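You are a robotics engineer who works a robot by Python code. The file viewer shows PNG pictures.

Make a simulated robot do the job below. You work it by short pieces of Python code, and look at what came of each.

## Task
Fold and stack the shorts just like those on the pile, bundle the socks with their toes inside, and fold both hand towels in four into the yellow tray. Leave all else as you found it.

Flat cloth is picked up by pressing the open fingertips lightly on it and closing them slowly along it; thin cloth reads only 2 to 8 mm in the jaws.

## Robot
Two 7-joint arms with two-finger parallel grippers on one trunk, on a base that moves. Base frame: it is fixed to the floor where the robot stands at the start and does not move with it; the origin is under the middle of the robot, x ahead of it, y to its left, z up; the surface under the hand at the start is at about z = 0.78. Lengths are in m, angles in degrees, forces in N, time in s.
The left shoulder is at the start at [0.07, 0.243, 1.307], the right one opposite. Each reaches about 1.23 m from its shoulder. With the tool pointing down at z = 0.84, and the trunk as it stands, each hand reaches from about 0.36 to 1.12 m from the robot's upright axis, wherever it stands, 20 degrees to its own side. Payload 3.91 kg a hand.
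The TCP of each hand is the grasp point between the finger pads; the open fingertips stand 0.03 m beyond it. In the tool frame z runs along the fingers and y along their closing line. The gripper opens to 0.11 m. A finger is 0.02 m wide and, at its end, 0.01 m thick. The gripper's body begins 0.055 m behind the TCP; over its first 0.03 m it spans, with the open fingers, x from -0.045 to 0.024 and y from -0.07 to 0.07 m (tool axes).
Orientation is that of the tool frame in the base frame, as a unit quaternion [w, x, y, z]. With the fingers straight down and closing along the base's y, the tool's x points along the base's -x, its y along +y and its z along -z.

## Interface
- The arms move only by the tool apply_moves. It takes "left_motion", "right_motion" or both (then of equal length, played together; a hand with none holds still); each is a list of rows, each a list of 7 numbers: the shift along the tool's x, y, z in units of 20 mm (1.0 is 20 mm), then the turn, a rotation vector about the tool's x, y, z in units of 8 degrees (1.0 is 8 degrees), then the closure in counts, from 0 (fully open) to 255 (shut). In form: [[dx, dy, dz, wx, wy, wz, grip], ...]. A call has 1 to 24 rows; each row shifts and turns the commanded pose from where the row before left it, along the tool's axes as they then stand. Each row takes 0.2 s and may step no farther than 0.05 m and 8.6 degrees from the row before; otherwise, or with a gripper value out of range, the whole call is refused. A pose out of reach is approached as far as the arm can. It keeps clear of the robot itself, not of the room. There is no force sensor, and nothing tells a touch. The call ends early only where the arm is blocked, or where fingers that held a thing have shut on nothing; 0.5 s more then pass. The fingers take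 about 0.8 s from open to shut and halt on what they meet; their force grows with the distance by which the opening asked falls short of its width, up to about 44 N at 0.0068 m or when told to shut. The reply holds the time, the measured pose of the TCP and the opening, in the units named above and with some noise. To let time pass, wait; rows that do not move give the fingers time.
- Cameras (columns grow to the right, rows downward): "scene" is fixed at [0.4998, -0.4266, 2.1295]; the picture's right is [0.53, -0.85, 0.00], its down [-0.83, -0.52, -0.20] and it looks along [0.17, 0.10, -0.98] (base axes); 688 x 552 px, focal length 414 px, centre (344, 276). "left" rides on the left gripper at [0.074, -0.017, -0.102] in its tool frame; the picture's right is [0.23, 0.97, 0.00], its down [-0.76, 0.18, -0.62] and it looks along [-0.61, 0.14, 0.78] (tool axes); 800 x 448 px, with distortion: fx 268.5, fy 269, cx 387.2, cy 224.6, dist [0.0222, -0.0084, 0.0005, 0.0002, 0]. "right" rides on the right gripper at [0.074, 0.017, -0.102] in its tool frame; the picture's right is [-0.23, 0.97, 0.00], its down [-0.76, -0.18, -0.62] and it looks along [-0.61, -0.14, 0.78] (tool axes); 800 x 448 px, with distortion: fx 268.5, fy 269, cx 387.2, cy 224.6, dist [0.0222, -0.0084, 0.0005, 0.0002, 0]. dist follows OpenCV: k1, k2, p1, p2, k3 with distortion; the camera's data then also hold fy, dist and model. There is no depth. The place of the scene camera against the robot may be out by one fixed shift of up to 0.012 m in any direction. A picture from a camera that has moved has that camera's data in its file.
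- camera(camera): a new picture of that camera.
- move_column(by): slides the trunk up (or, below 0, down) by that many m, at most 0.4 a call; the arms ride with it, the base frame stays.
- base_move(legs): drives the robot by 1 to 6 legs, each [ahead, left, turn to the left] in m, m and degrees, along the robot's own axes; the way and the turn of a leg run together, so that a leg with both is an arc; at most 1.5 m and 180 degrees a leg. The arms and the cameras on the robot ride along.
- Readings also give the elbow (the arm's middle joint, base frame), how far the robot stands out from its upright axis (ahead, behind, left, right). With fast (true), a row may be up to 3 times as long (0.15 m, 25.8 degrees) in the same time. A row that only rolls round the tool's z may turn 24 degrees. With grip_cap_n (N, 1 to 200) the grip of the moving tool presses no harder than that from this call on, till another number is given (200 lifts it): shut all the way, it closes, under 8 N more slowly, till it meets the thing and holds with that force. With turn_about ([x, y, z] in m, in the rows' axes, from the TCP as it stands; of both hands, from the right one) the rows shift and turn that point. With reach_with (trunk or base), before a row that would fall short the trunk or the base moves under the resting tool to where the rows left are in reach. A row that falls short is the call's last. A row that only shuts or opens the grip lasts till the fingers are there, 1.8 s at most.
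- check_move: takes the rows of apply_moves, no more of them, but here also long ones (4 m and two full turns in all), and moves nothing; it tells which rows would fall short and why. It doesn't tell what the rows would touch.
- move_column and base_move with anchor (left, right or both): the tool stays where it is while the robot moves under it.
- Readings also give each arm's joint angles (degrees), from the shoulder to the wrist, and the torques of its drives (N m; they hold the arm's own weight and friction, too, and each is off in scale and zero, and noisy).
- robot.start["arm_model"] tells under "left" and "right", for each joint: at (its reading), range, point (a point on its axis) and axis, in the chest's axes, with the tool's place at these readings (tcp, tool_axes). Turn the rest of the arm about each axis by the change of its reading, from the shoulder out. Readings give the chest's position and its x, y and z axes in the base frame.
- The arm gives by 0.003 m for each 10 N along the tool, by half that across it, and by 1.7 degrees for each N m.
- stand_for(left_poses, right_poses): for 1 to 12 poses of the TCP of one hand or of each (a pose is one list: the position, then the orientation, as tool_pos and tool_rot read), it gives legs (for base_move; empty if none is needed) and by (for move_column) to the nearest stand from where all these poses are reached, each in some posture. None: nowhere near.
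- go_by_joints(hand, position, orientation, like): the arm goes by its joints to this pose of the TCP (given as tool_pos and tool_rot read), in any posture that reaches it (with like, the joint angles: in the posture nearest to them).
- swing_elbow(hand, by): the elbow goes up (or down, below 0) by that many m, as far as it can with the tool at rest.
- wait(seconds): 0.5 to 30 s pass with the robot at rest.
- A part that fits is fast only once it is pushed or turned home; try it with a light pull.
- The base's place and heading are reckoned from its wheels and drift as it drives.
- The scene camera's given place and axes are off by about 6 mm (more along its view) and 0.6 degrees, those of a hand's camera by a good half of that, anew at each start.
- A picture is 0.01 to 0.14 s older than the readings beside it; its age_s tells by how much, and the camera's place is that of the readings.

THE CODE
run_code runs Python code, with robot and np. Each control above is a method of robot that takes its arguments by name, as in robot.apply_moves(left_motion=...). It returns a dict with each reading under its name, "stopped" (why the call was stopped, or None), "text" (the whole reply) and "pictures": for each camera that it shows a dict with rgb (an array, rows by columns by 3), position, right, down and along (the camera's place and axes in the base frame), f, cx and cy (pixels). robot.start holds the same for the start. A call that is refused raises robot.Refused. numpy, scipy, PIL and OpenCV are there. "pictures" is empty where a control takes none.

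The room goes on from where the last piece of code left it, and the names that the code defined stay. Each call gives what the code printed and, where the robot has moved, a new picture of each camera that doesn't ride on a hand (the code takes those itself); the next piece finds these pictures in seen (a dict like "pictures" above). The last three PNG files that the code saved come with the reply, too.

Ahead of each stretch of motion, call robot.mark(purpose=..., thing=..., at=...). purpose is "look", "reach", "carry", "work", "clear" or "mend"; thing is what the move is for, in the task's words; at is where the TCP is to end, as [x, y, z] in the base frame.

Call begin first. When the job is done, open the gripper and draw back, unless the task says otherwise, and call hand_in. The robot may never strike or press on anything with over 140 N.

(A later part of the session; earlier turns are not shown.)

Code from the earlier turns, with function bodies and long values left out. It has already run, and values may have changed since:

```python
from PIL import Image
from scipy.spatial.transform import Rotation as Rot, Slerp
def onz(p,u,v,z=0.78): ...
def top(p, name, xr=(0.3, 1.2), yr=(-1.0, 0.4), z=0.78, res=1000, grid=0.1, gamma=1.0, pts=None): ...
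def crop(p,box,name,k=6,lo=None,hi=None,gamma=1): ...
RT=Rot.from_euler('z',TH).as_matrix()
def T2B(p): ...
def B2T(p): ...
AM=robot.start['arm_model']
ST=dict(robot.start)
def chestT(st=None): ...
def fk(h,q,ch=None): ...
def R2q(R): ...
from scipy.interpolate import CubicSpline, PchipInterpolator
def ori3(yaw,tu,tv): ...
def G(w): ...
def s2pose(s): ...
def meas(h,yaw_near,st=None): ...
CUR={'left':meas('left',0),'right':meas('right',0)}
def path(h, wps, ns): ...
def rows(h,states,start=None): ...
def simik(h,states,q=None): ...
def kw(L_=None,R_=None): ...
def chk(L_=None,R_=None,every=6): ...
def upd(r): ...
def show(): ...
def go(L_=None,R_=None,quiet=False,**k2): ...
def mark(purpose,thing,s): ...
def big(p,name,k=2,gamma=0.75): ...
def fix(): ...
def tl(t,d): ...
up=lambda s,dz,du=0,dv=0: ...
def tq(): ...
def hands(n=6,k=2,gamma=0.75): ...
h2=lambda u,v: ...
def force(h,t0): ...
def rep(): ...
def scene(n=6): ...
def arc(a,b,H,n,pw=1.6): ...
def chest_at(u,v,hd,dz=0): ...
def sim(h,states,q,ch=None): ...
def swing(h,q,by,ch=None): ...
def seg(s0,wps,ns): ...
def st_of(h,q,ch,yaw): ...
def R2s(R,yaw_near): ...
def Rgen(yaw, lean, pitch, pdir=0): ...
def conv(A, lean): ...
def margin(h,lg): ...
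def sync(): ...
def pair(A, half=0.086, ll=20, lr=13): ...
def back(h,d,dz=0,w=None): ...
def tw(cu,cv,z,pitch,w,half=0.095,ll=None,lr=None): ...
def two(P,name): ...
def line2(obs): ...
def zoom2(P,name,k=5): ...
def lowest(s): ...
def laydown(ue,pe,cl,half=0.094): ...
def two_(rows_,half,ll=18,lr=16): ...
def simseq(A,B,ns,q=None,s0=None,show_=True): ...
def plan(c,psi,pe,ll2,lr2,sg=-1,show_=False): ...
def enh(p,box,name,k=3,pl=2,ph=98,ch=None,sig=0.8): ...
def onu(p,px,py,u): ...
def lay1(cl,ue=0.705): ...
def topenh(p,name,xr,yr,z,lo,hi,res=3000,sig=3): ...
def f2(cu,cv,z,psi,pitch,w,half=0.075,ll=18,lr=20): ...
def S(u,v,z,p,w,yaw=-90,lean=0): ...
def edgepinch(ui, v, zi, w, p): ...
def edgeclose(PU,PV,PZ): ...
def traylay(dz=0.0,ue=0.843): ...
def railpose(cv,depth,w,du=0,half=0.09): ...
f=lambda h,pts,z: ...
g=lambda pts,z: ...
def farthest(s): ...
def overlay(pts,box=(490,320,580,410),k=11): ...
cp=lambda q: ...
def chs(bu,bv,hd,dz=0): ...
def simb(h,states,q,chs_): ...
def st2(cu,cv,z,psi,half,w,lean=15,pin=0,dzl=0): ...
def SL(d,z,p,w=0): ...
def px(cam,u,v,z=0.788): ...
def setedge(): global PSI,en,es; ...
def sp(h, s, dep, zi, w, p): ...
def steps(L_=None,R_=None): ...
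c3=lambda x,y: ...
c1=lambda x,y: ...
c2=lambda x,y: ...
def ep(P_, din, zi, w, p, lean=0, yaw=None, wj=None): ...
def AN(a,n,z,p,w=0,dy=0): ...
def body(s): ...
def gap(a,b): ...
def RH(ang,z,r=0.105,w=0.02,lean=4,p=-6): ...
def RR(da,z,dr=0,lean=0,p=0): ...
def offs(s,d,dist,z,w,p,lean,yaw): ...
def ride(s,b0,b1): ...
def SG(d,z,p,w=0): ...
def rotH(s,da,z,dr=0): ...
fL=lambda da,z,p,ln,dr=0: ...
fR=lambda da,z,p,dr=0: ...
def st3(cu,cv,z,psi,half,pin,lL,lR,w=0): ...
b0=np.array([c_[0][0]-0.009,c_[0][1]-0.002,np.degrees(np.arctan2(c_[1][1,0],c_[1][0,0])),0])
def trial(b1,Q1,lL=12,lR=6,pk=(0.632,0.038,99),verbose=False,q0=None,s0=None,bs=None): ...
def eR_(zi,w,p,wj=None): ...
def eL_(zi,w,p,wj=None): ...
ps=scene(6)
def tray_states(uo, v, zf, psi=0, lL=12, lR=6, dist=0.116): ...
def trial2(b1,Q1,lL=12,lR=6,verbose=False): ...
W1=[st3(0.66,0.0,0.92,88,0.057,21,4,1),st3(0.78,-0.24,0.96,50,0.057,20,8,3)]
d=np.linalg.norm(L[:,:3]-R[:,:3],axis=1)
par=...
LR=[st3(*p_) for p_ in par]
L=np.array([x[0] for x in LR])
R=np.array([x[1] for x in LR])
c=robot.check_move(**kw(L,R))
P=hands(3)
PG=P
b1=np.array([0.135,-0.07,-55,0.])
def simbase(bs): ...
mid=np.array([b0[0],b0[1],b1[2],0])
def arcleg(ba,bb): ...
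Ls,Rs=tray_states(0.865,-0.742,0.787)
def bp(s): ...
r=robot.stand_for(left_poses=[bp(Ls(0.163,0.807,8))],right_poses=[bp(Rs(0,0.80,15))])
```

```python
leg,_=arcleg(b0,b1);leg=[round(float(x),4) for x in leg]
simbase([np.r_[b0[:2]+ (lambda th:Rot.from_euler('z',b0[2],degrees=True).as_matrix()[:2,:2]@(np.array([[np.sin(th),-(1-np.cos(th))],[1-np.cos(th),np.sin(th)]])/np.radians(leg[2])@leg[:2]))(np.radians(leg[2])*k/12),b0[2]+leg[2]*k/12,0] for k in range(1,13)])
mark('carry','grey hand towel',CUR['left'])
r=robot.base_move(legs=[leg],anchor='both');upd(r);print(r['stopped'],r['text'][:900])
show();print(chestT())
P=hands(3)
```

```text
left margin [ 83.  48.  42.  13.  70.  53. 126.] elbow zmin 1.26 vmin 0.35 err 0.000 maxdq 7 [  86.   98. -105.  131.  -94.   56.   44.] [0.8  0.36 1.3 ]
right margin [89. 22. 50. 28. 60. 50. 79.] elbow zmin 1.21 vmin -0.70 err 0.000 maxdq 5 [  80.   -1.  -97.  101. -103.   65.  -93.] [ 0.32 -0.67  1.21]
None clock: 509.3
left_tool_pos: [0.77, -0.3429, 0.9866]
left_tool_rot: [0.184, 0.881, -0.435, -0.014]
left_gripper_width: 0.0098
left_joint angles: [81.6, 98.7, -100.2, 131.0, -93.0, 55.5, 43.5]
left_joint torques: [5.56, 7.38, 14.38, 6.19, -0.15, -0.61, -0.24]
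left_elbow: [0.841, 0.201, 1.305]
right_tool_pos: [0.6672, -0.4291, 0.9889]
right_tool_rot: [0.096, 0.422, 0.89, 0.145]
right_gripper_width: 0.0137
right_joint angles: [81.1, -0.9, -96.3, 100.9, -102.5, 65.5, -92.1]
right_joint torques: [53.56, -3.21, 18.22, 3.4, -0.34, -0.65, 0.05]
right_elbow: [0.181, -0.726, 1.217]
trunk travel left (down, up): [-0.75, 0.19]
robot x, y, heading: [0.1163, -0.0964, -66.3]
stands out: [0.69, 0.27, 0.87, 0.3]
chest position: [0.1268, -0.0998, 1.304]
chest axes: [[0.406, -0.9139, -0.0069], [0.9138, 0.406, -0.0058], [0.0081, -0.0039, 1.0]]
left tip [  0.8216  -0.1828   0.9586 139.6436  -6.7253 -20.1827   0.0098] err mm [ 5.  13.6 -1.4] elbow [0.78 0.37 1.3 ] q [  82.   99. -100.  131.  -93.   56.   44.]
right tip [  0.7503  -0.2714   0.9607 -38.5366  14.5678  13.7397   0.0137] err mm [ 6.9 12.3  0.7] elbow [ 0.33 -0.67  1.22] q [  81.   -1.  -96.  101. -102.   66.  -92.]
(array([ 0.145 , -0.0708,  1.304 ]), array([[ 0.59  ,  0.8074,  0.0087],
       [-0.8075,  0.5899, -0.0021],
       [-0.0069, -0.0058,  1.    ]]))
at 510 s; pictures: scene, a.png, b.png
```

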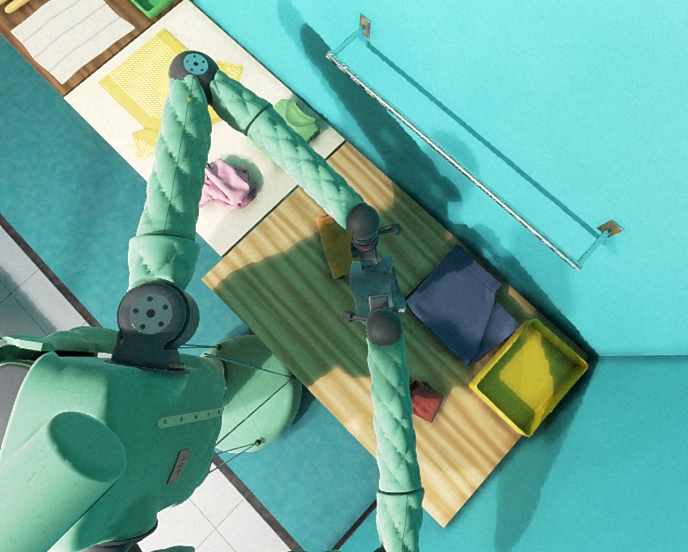

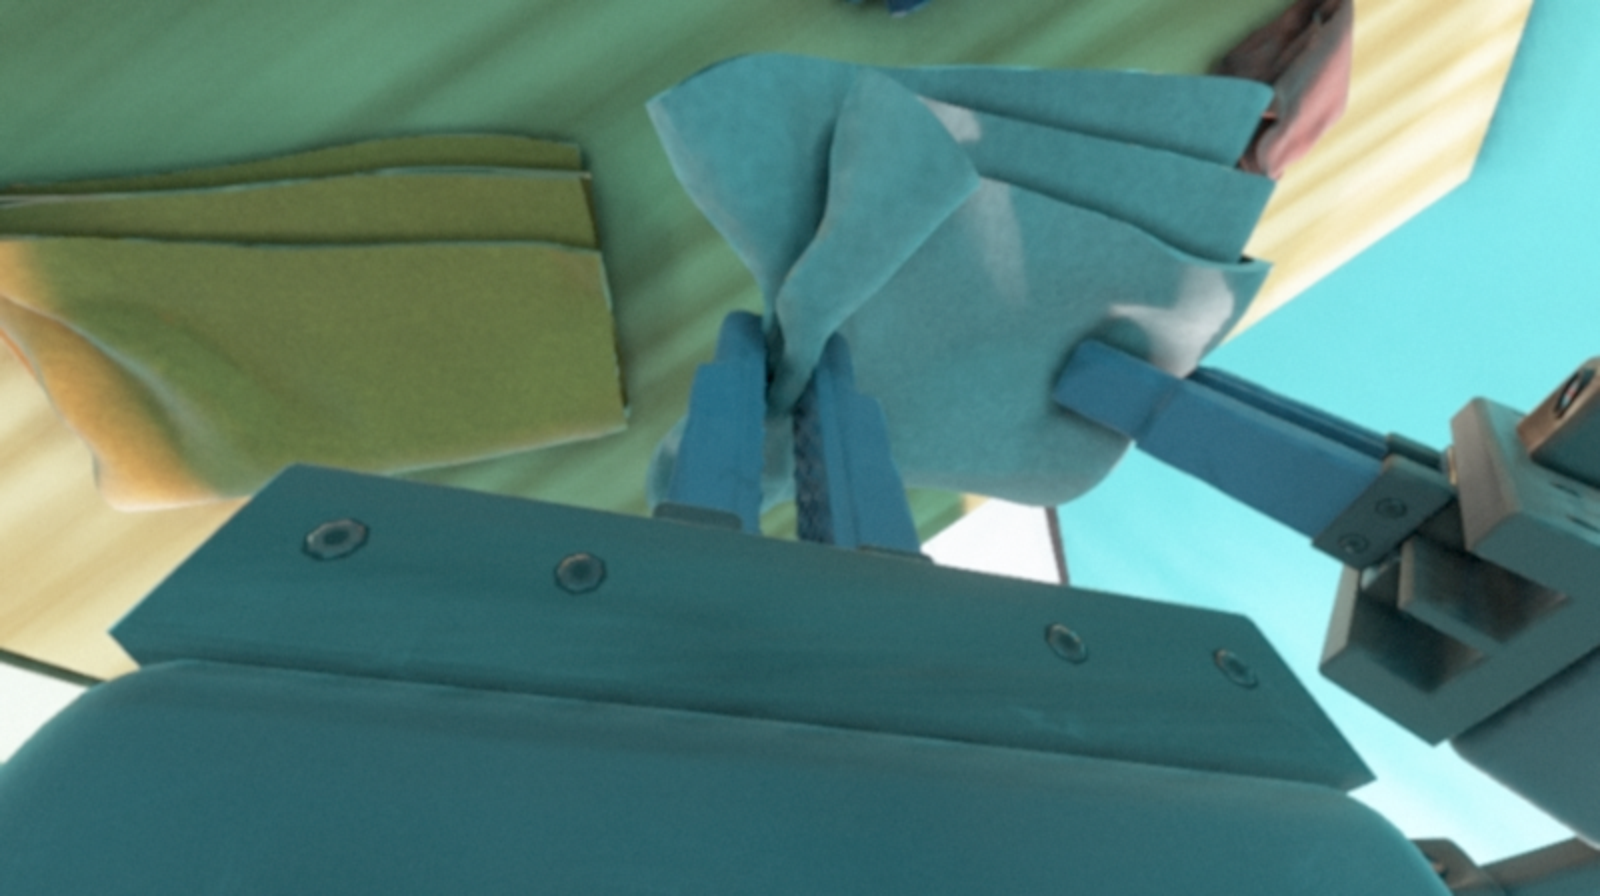

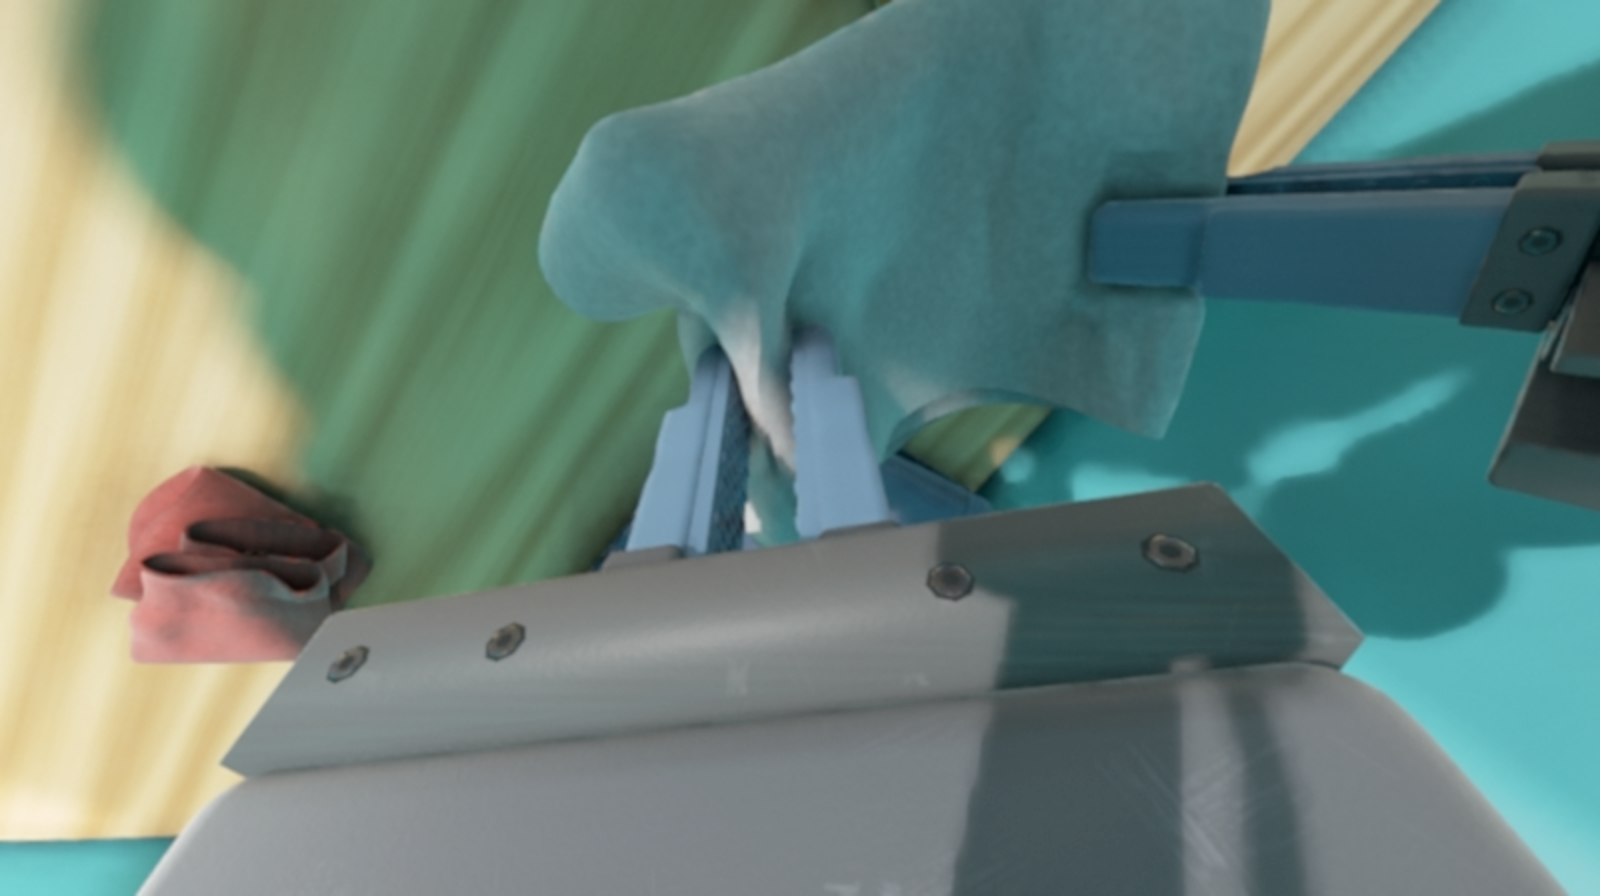

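```python
P=hands(6)
for nm,pa,pb,z in [('L1 corner',(567,265),(601,253),0.797),('L4 corner',(543,156),(579,144),0.785),('tube end',(603,440),(625,428),0.80),('table corner',(1466,168),(1471,180),0.781)]:
    a=onz(PG['left'],pa[0]/2,pa[1]/2,z);b=onz(P['left'],pb[0]/2,pb[1]/2,z);print(nm,a.round(4),b.round(4),((b-a)*1000).round(1))
for nm,pa,pb,z in [('sock tip',(237,456),(200,466),0.79),('sock tip2',(150,582),(112,593),0.80)]:
    a=onz(PG['right'],pa[0]/2,pa[1]/2,z);b=onz(P['right'],pb[0]/2,pb[1]/2,z);print(nm,a.round(4),b.round(4),((b-a)*1000).round(1))
ps2=scene(8)
A=top(ps,None,xr=(0.56,0.78),yr=(-0.68,-0.46),z=0.80,res=3000,grid=0);B=top(ps2,None,xr=(0.56,0.78),yr=(-0.68,-0.46),z=0.80,res=3000,grid=0)
Image.fromarray(np.hstack([A,B])).save('c.png')
A=crop(PG['right'],(50,210,230,340),None,4,gamma=0.7);B=crop(P['right'],(32,215,212,345),None,4,gamma=0.7)
Image.fromarray(np.hstack([A,B])).save('b.png')
show()
```

```text
L1 corner [ 0.8296 -0.1507  0.797 ] [ 0.8302 -0.1526  0.797 ] [ 0.6 -1.9  0. ]
L4 corner [ 0.8697 -0.1729  0.785 ] [ 0.8709 -0.1739  0.785 ] [ 1.2 -1.1  0. ]
tube end [ 0.7408 -0.1002  0.8   ] [ 0.7434 -0.1013  0.8   ] [ 2.6 -1.1  0. ]
table corner [ 0.4318 -0.8732  0.781 ] [ 0.4269 -0.8799  0.781 ] [-5.  -6.7  0. ]
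sock tip [ 0.6201 -0.4967  0.79  ] [ 0.6197 -0.4975  0.79  ] [-0.4 -0.8  0. ]
sock tip2 [ 0.6053 -0.5816  0.8   ] [ 0.6058 -0.583   0.8   ] [ 0.5 -1.4  0. ]
left tip [  0.8216  -0.1828   0.9586 139.6436  -6.7253 -20.1827   0.0098] err mm [ 5.  13.6 -1.4] elbow [0.78 0.37 1.3 ] q [  82.   99. -100.  131.  -93.   56.   44.]
right tip [  0.7503  -0.2714   0.9607 -38.5366  14.5678  13.7397   0.0137] err mm [ 6.9 12.3  0.7] elbow [ 0.33 -0.67  1.22] q [  81.   -1.  -96.  101. -102.   66.  -92.]
at 510 s; pictures: a.png, c.png, b.png
```

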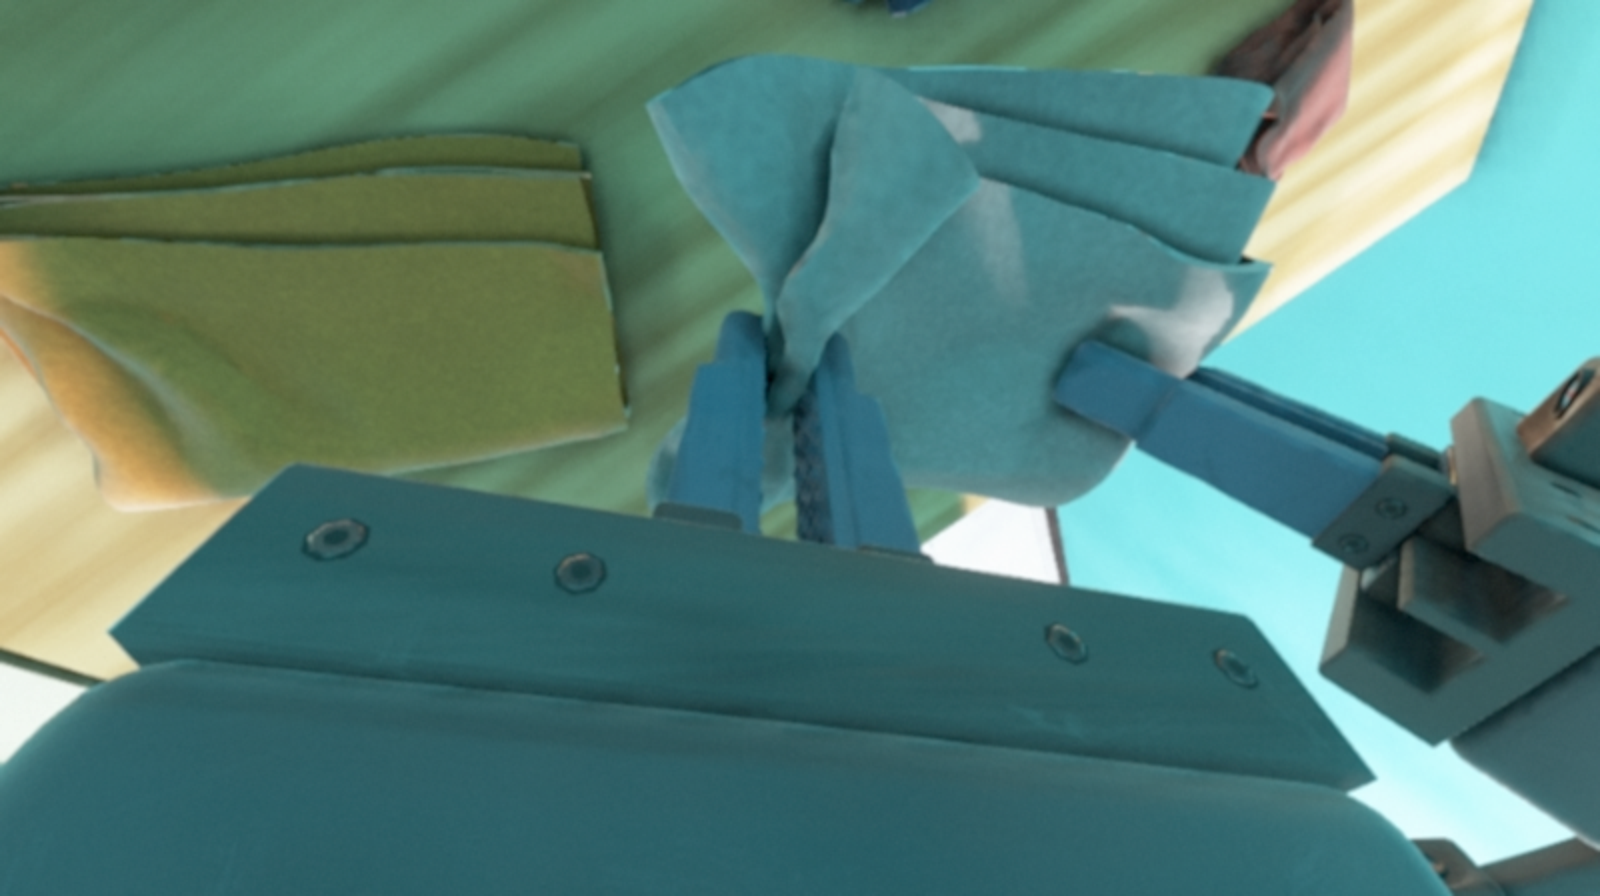

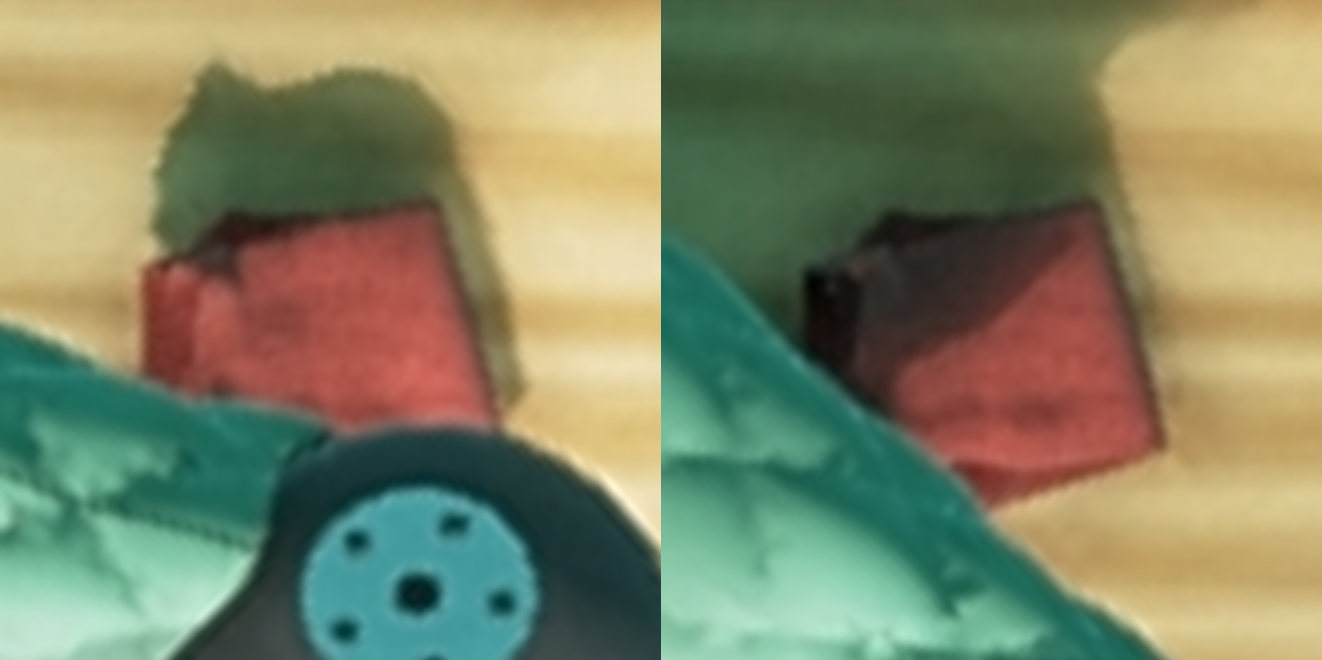

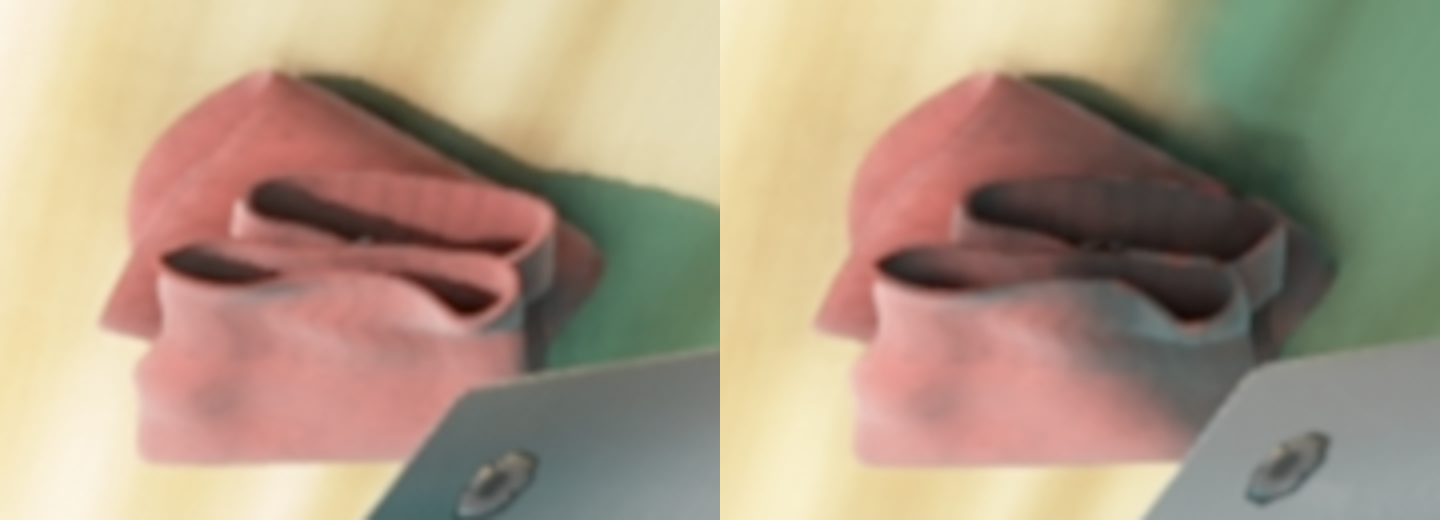

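```python
sync()
b0=np.array([*B2T([0.1163,-0.0964,0])[:2],-66.3+12.29,0]);print(b0)
cur=np.array([*(CUR['left'][:2]+CUR['right'][:2])/2,0.96,51.2,0.057,20,8,3])
def stpath(par0,pars,ns,blend=6):
    t=np.r_[0,np.cumsum(ns)];pp=PchipInterpolator(t,np.array([par0]+pars,float),axis=0)(np.arange(1,t[-1]+1))
    LR=[st3(*p_) for p_ in pp];L=np.array([x[0] for x in LR]);R=np.array([x[1] for x in LR]);s0=st3(*par0)
    wgt=np.clip(1-np.arange(1,len(L)+1)/blend,0,1)[:,None]
    dl=CUR['left']-s0[0];dr=CUR['right']-s0[1];dl[6]=dr[6]=0
    return L+wgt*dl,R+wgt*dr
L,R=stpath(cur,[[0.895,-0.60,0.965,11,0.057,18,12,6],[0.922,-0.73,0.925,0,0.057,17,12,6]],[12,7]);steps(L,R)
for h,S_ in(('left',L),('right',R)): print(h,margin(h,sim(h,S_,ST[h+'_joint angles'])))
print(min(gap(a,b) for a,b in zip(L,R)),max(body(a)[:,0].max() for a in L))
c=robot.check_move(**kw(L,R));print(c['text'][:400])
```

```text
[  0.134   -0.0696 -54.01     0.    ]
left_motion 19 max step 0.044 m 4.4 deg
right_motion 19 max step 0.036 m 4.4 deg
left margin [ 86.  52.  48.  17.  72.  40. 131.] elbow zmin 1.22 vmin -0.23 err 0.000 maxdq 5
right margin [87. 24. 51. 45. 59. 49. 81.] elbow zmin 1.22 vmin -0.71 err 0.000 maxdq 3
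0.03010424781846177 1.0988337612116963
every row is in reach
at 510 s; pictures: scene
```

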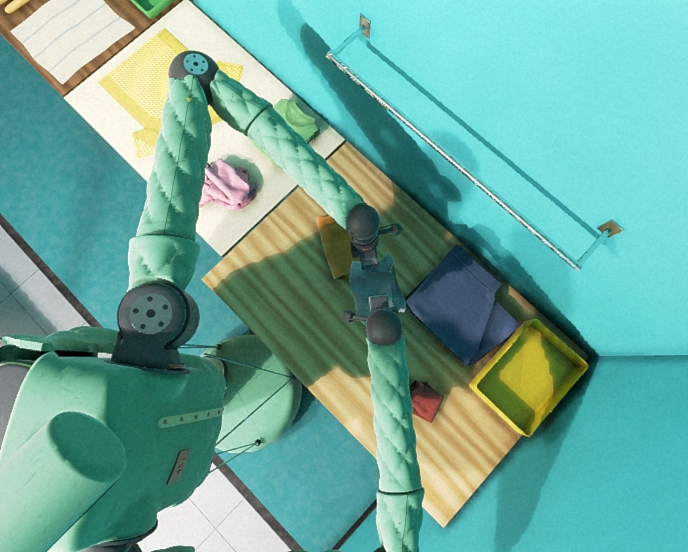

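```python
def armpts(h,q,ch=None):
    p,R_,pts,ax=fk(h,q,ch);return pts
def raildist(h,S_,q0=None,ch=None):
    lg=sim(h,S_,ST[h+'_joint angles'] if q0 is None else q0,ch);out=[]
    for l in lg:
        pts=armpts(h,l[0],ch);e,w=pts[3],pts[5]
        def dr(p): return np.hypot(np.hypot(p[0]-1.027,p[2]-1.34),max(0,-0.53-p[1],p[1]-0.2))
        out.append([dr(e),min(dr(e+(w-e)*t) for t in np.linspace(0.2,0.9,8)),dr(w),w[0],w[1],w[2]])
    return np.array(out)
print(raildist('left',L).round(3))
```

```text
[[ 0.246  0.208  0.238  0.866 -0.149  1.165]
 [ 0.207  0.187  0.225  0.884 -0.191  1.166]
 [ 0.176  0.171  0.214  0.902 -0.231  1.167]
 [ 0.155  0.159  0.204  0.918 -0.27   1.168]
 [ 0.144  0.149  0.196  0.933 -0.307  1.168]
 [ 0.137  0.142  0.189  0.947 -0.344  1.169]
 [ 0.133  0.138  0.184  0.96  -0.379  1.169]
 [ 0.131  0.135  0.179  0.972 -0.413  1.169]
 [ 0.131  0.134  0.176  0.983 -0.445  1.169]
 [ 0.133  0.134  0.174  0.993 -0.476  1.169]
 [ 0.136  0.136  0.172  1.002 -0.506  1.17 ]
 [ 0.14   0.138  0.171  1.009 -0.533  1.17 ]
 [ 0.146  0.141  0.174  1.016 -0.56   1.169]
 [ 0.153  0.146  0.183  1.022 -0.585  1.165]
 [ 0.163  0.152  0.196  1.028 -0.608  1.16 ]
 [ 0.173  0.158  0.211  1.033 -0.63   1.154]
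 [ 0.185  0.166  0.228  1.037 -0.651  1.147]
 [ 0.199  0.174  0.245  1.041 -0.669  1.139]
 [ 0.213  0.182  0.262  1.043 -0.686  1.131]]
at 510 s; pictures: none, as the robot has not moved
```

```python
e=B2T(ST['left_elbow']);pts=armpts('left',np.array(ST['left_joint angles']));print(e,pts.round(3))
top(ps2,'a.png',xr=(0.55,1.1),yr=(0.1,0.6),z=e[2],res=1600,grid=0.05,pts=[e,pts[3]]);
top(ps2,'b.png',xr=(0.85,1.2),yr=(-0.6,0.3),z=1.34,res=1200,grid=0.05);
```

```text
[0.7795 0.3742 1.305 ] [[ 0.311 -0.025  1.303]
 [ 0.381  0.026  1.302]
 [ 0.496  0.14   1.304]
 [ 0.79   0.382  1.297]
 [ 0.833  0.231  1.25 ]
 [ 0.846 -0.098  1.165]
 [ 0.84  -0.117  1.114]]
at 510 s; pictures: a.png, b.png
```

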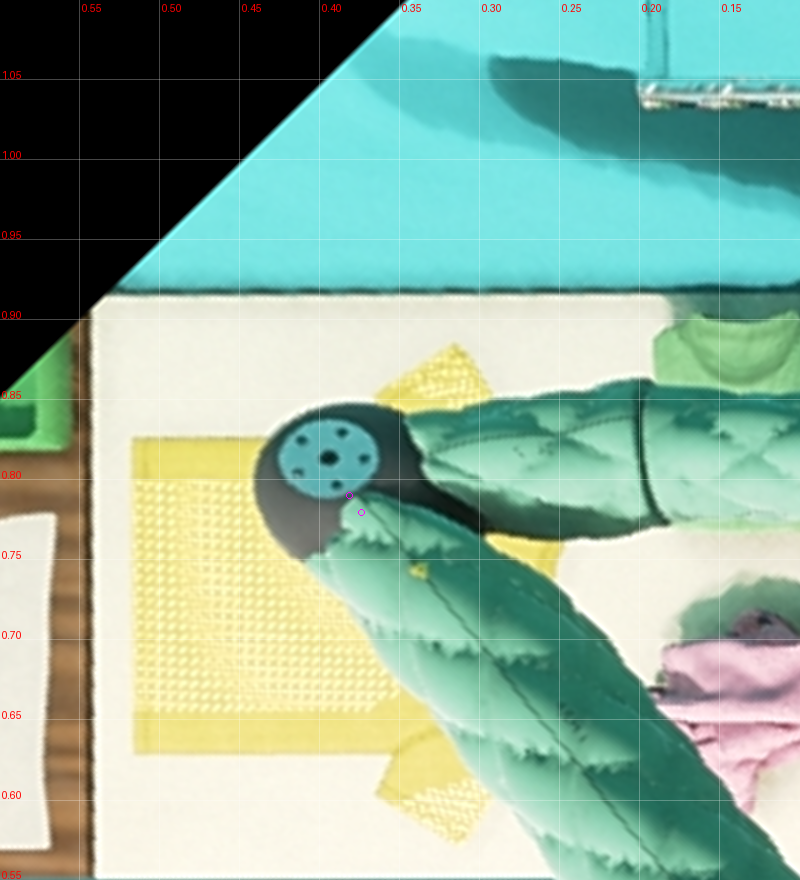

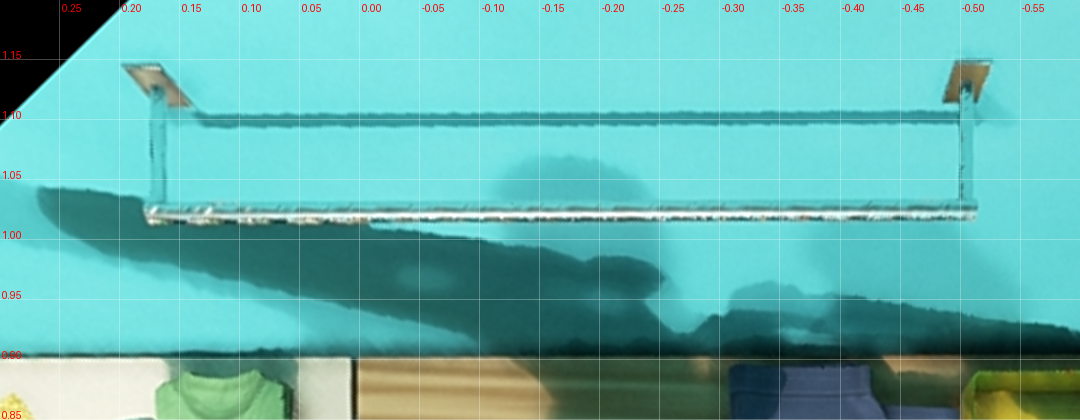

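```python
mark('carry','grey hand towel',L[-1])
r=go(L,R)
P=hands(4)
ps2=scene(4);top(ps2,'c.png',xr=(0.7,1.16),yr=(-0.92,-0.55),z=0.86,res=2000,grid=0.05);
```

```text
left tip [  0.9789  -0.7309   0.9241  88.3379 -17.1031 -11.39     0.0098] err mm [-0.1 -0.9 -0.9] elbow [ 0.85 -0.22  1.23] q [ 81.  31. -91.  50. -72.  75. -23.]
right tip [  0.8645  -0.7319   0.9246 -88.8129  17.1284  -5.6103   0.0132] err mm [-0.5 -1.9 -0.4] elbow [ 0.29 -0.7   1.22] q [  81.    4.  -94.   62. -103.   65.  -85.]
at 515 s; pictures: scene, a.png, b.png, c.png
```

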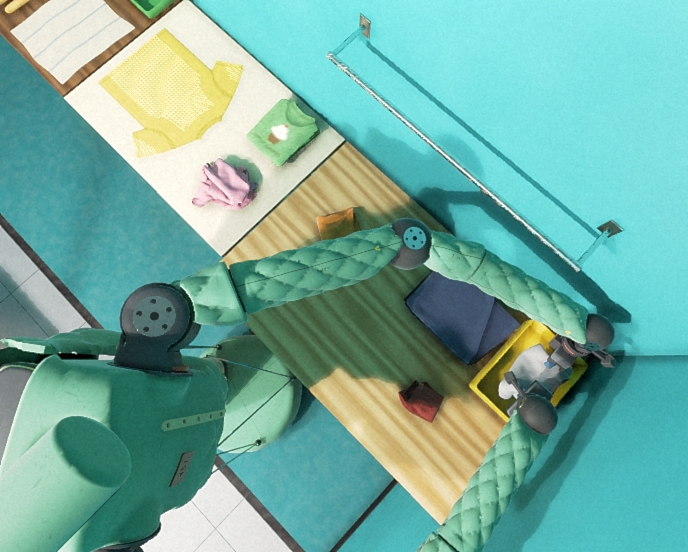

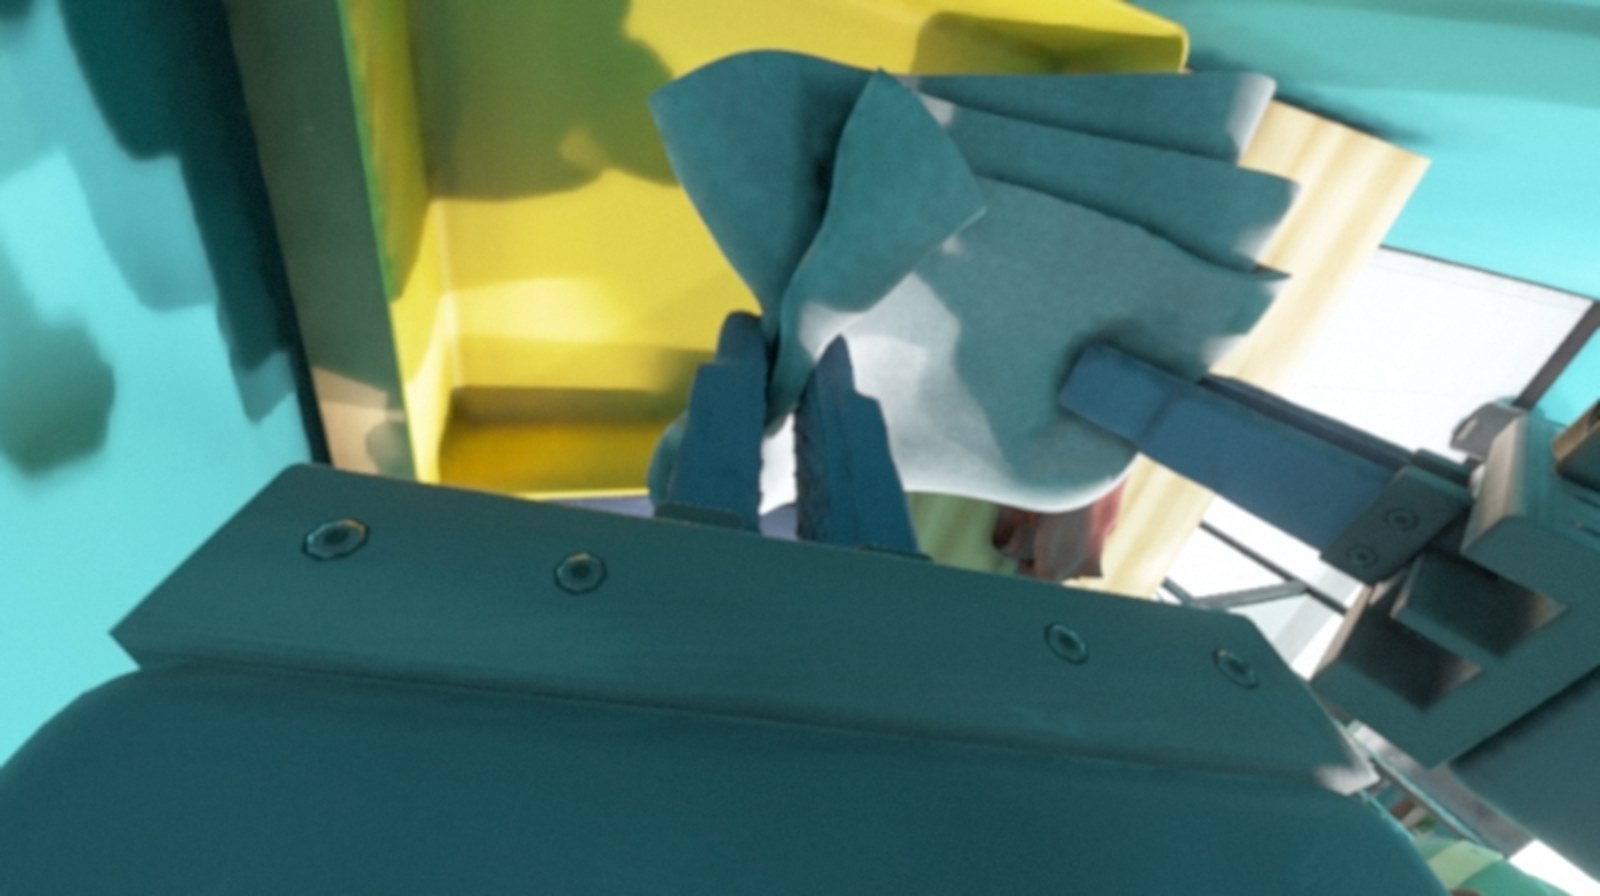

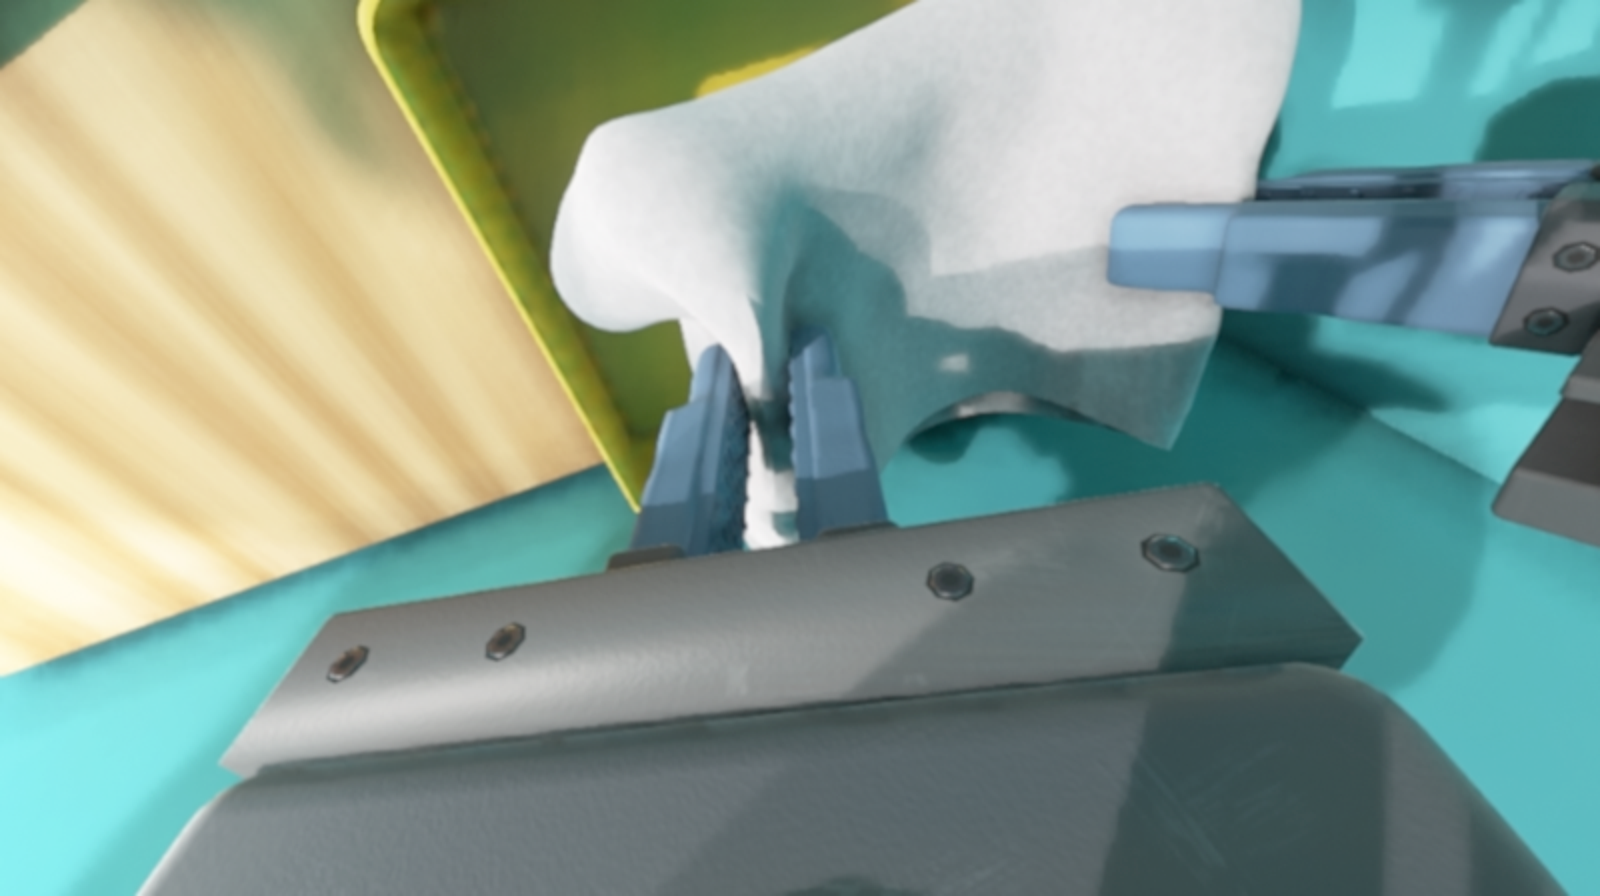

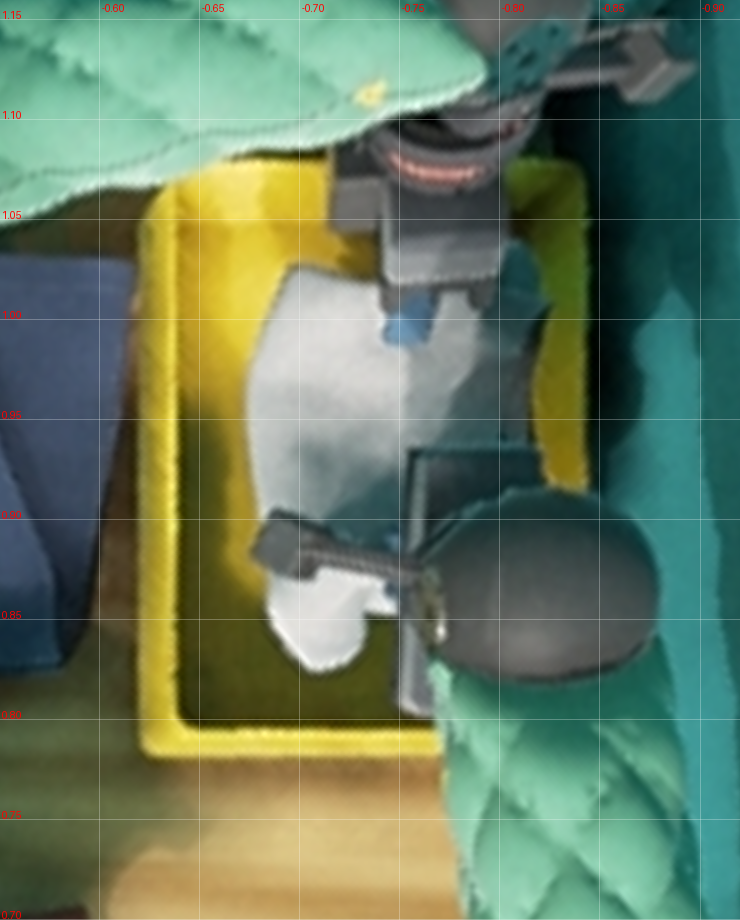

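```python
for nm,c,pts_ in [('far rim outer','left',[(345,30),(380,260),(413,470)]),('pile-side rim','left',[(450,489),(640,497)]),('near right corner','left',[(1186,40),(1130,3)]),('near rim outer','right',[(362,35),(500,290),(635,510)])]:
    print(nm,[onz(P[c],x/2,y/2,0.86).round(3) for x,y in pts_])
print('floor far edge',[onz(P['left'],x/2,y/2,0.787).round(3) for x,y in [(425,100),(440,250),(455,385),(650,392)]])
print('wall foot',[onz(P['left'],x/2,y/2,0.781).round(3) for x,y in [(230,20),(318,450),(1280,100),(1428,160)]])
for nm,c,q in [('L4 corner','left',(1275,80)),('L3 corner','left',(1298,185)),('L1 corner','left',(1283,282)),('L4 mid','left',(1050,74)),('L1 mid','left',(1050,192)),('G low','left',(652,98)),('G top','left',(878,70)),('tube mid','left',(1050,510))]:
    print(nm,[onz(P[c],q[0]/2,q[1]/2,z).round(3) for z in (0.93,0.91,0.89,0.87)])
print(P['left']['position'],P['right']['position'])
```

```text
far rim outer [array([ 1.084, -0.791,  0.86 ]), array([ 1.085, -0.735,  0.86 ]), array([ 1.085, -0.662,  0.86 ])]
pile-side rim [array([ 1.074, -0.654,  0.86 ]), array([ 1.004, -0.646,  0.86 ])]
near right corner [array([ 0.805, -0.849,  0.86 ]), array([ 0.839, -0.853,  0.86 ])]
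near rim outer [array([ 0.796, -0.646,  0.86 ]), array([ 0.793, -0.713,  0.86 ]), array([ 0.794, -0.83 ,  0.86 ])]
floor far edge [array([ 1.081, -0.78 ,  0.787]), array([ 1.081, -0.726,  0.787]), array([ 1.081, -0.665,  0.787]), array([ 0.991, -0.665,  0.787])]
wall foot [array([ 1.136, -0.792,  0.781]), array([ 1.141, -0.628,  0.781]), array([ 0.618, -0.868,  0.781]), array([ 0.428, -0.866,  0.781])]
L4 corner [array([ 0.848, -0.823,  0.93 ]), array([ 0.819, -0.83 ,  0.91 ]), array([ 0.79 , -0.837,  0.89 ]), array([ 0.76 , -0.844,  0.87 ])]
L3 corner [array([ 0.815, -0.802,  0.93 ]), array([ 0.78 , -0.805,  0.91 ]), array([ 0.746, -0.809,  0.89 ]), array([ 0.711, -0.813,  0.87 ])]
L1 corner [array([ 0.794, -0.773,  0.93 ]), array([ 0.757, -0.772,  0.91 ]), array([ 0.719, -0.772,  0.89 ]), array([ 0.682, -0.771,  0.87 ])]
L4 mid [array([ 0.924, -0.81 ,  0.93 ]), array([ 0.907, -0.814,  0.91 ]), array([ 0.89 , -0.819,  0.89 ]), array([ 0.873, -0.824,  0.87 ])]
L1 mid [array([ 0.912, -0.786,  0.93 ]), array([ 0.892, -0.787,  0.91 ]), array([ 0.873, -0.788,  0.89 ]), array([ 0.854, -0.789,  0.87 ])]
G low [array([ 1.017, -0.787,  0.93 ]), array([ 1.015, -0.788,  0.91 ]), array([ 1.012, -0.79 ,  0.89 ]), array([ 1.009, -0.791,  0.87 ])]
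G top [array([ 0.97 , -0.801,  0.93 ]), array([ 0.96 , -0.805,  0.91 ]), array([ 0.95 , -0.808,  0.89 ]), array([ 0.939, -0.812,  0.87 ])]
tube mid [array([ 0.855, -0.679,  0.93 ]), array([ 0.826, -0.663,  0.91 ]), array([ 0.798, -0.648,  0.89 ]), array([ 0.77 , -0.632,  0.87 ])]
[ 1.0344 -0.7785  1.0578] [ 0.842  -0.6452  1.0493]
at 515 s; pictures: none, as the robot has not moved
```

```python
Ls,Rs=tray_states(0.86,-0.729,0.787)
mid=[Ls(0.115,0.875,19),Rs(0.002,0.865,15)];end=[Ls(0.112,0.836,20),Rs(0,0.812,12)]
L=path('left',[mid[0],end[0]],[4,5]);R=path('right',[mid[1],end[1]],[4,5]);steps(L,R)
print(np.linalg.norm(L[:,:3]-R[:,:3],axis=1).round(3),[round(gap(a,b),3) for a,b in zip(L,R)],max(body(a)[:,0].max() for a in L),lowest(R[-1]))
c=robot.check_move(**kw(L,R));print(c['text'][:300])
if 'every row' in c['text']:
    mark('carry','grey hand towel',R[-1])
    r=go(L,R)
    t0={h:np.array(ST[h+'_joint torques']) for h in CUR}
    P=hands(4)
```

```text
left_motion 9 max step 0.014 m 0.6 deg
right_motion 9 max step 0.017 m 0.6 deg
[0.114 0.114 0.113 0.113 0.113 0.114 0.114 0.114 0.115] [np.float64(0.03), np.float64(0.03), np.float64(0.03), np.float64(0.031), np.float64(0.032), np.float64(0.031), np.float64(0.031), np.float64(0.03), np.float64(0.031)] 1.1035660174268997 (np.float64(0.8777), np.float64(0.8089))
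every row is in reach
left tip [  0.973   -0.7282   0.8358  87.7652 -20.3859 -11.3598   0.0098] err mm [ 1.   0.8 -0.2] elbow [ 0.83 -0.24  1.18] q [ 75.  28. -90.  42. -70.  73. -30.]
right tip [  0.8597  -0.7303   0.8122 -89.4891  12.1103  -6.0063   0.0129] err mm [-0.3 -1.3  0.2] elbow [ 0.32 -0.66  1.17] q [  76.   -1.  -97.   52. -104.   63.  -88.]
at 518 s; pictures: scene, a.png, b.png
```

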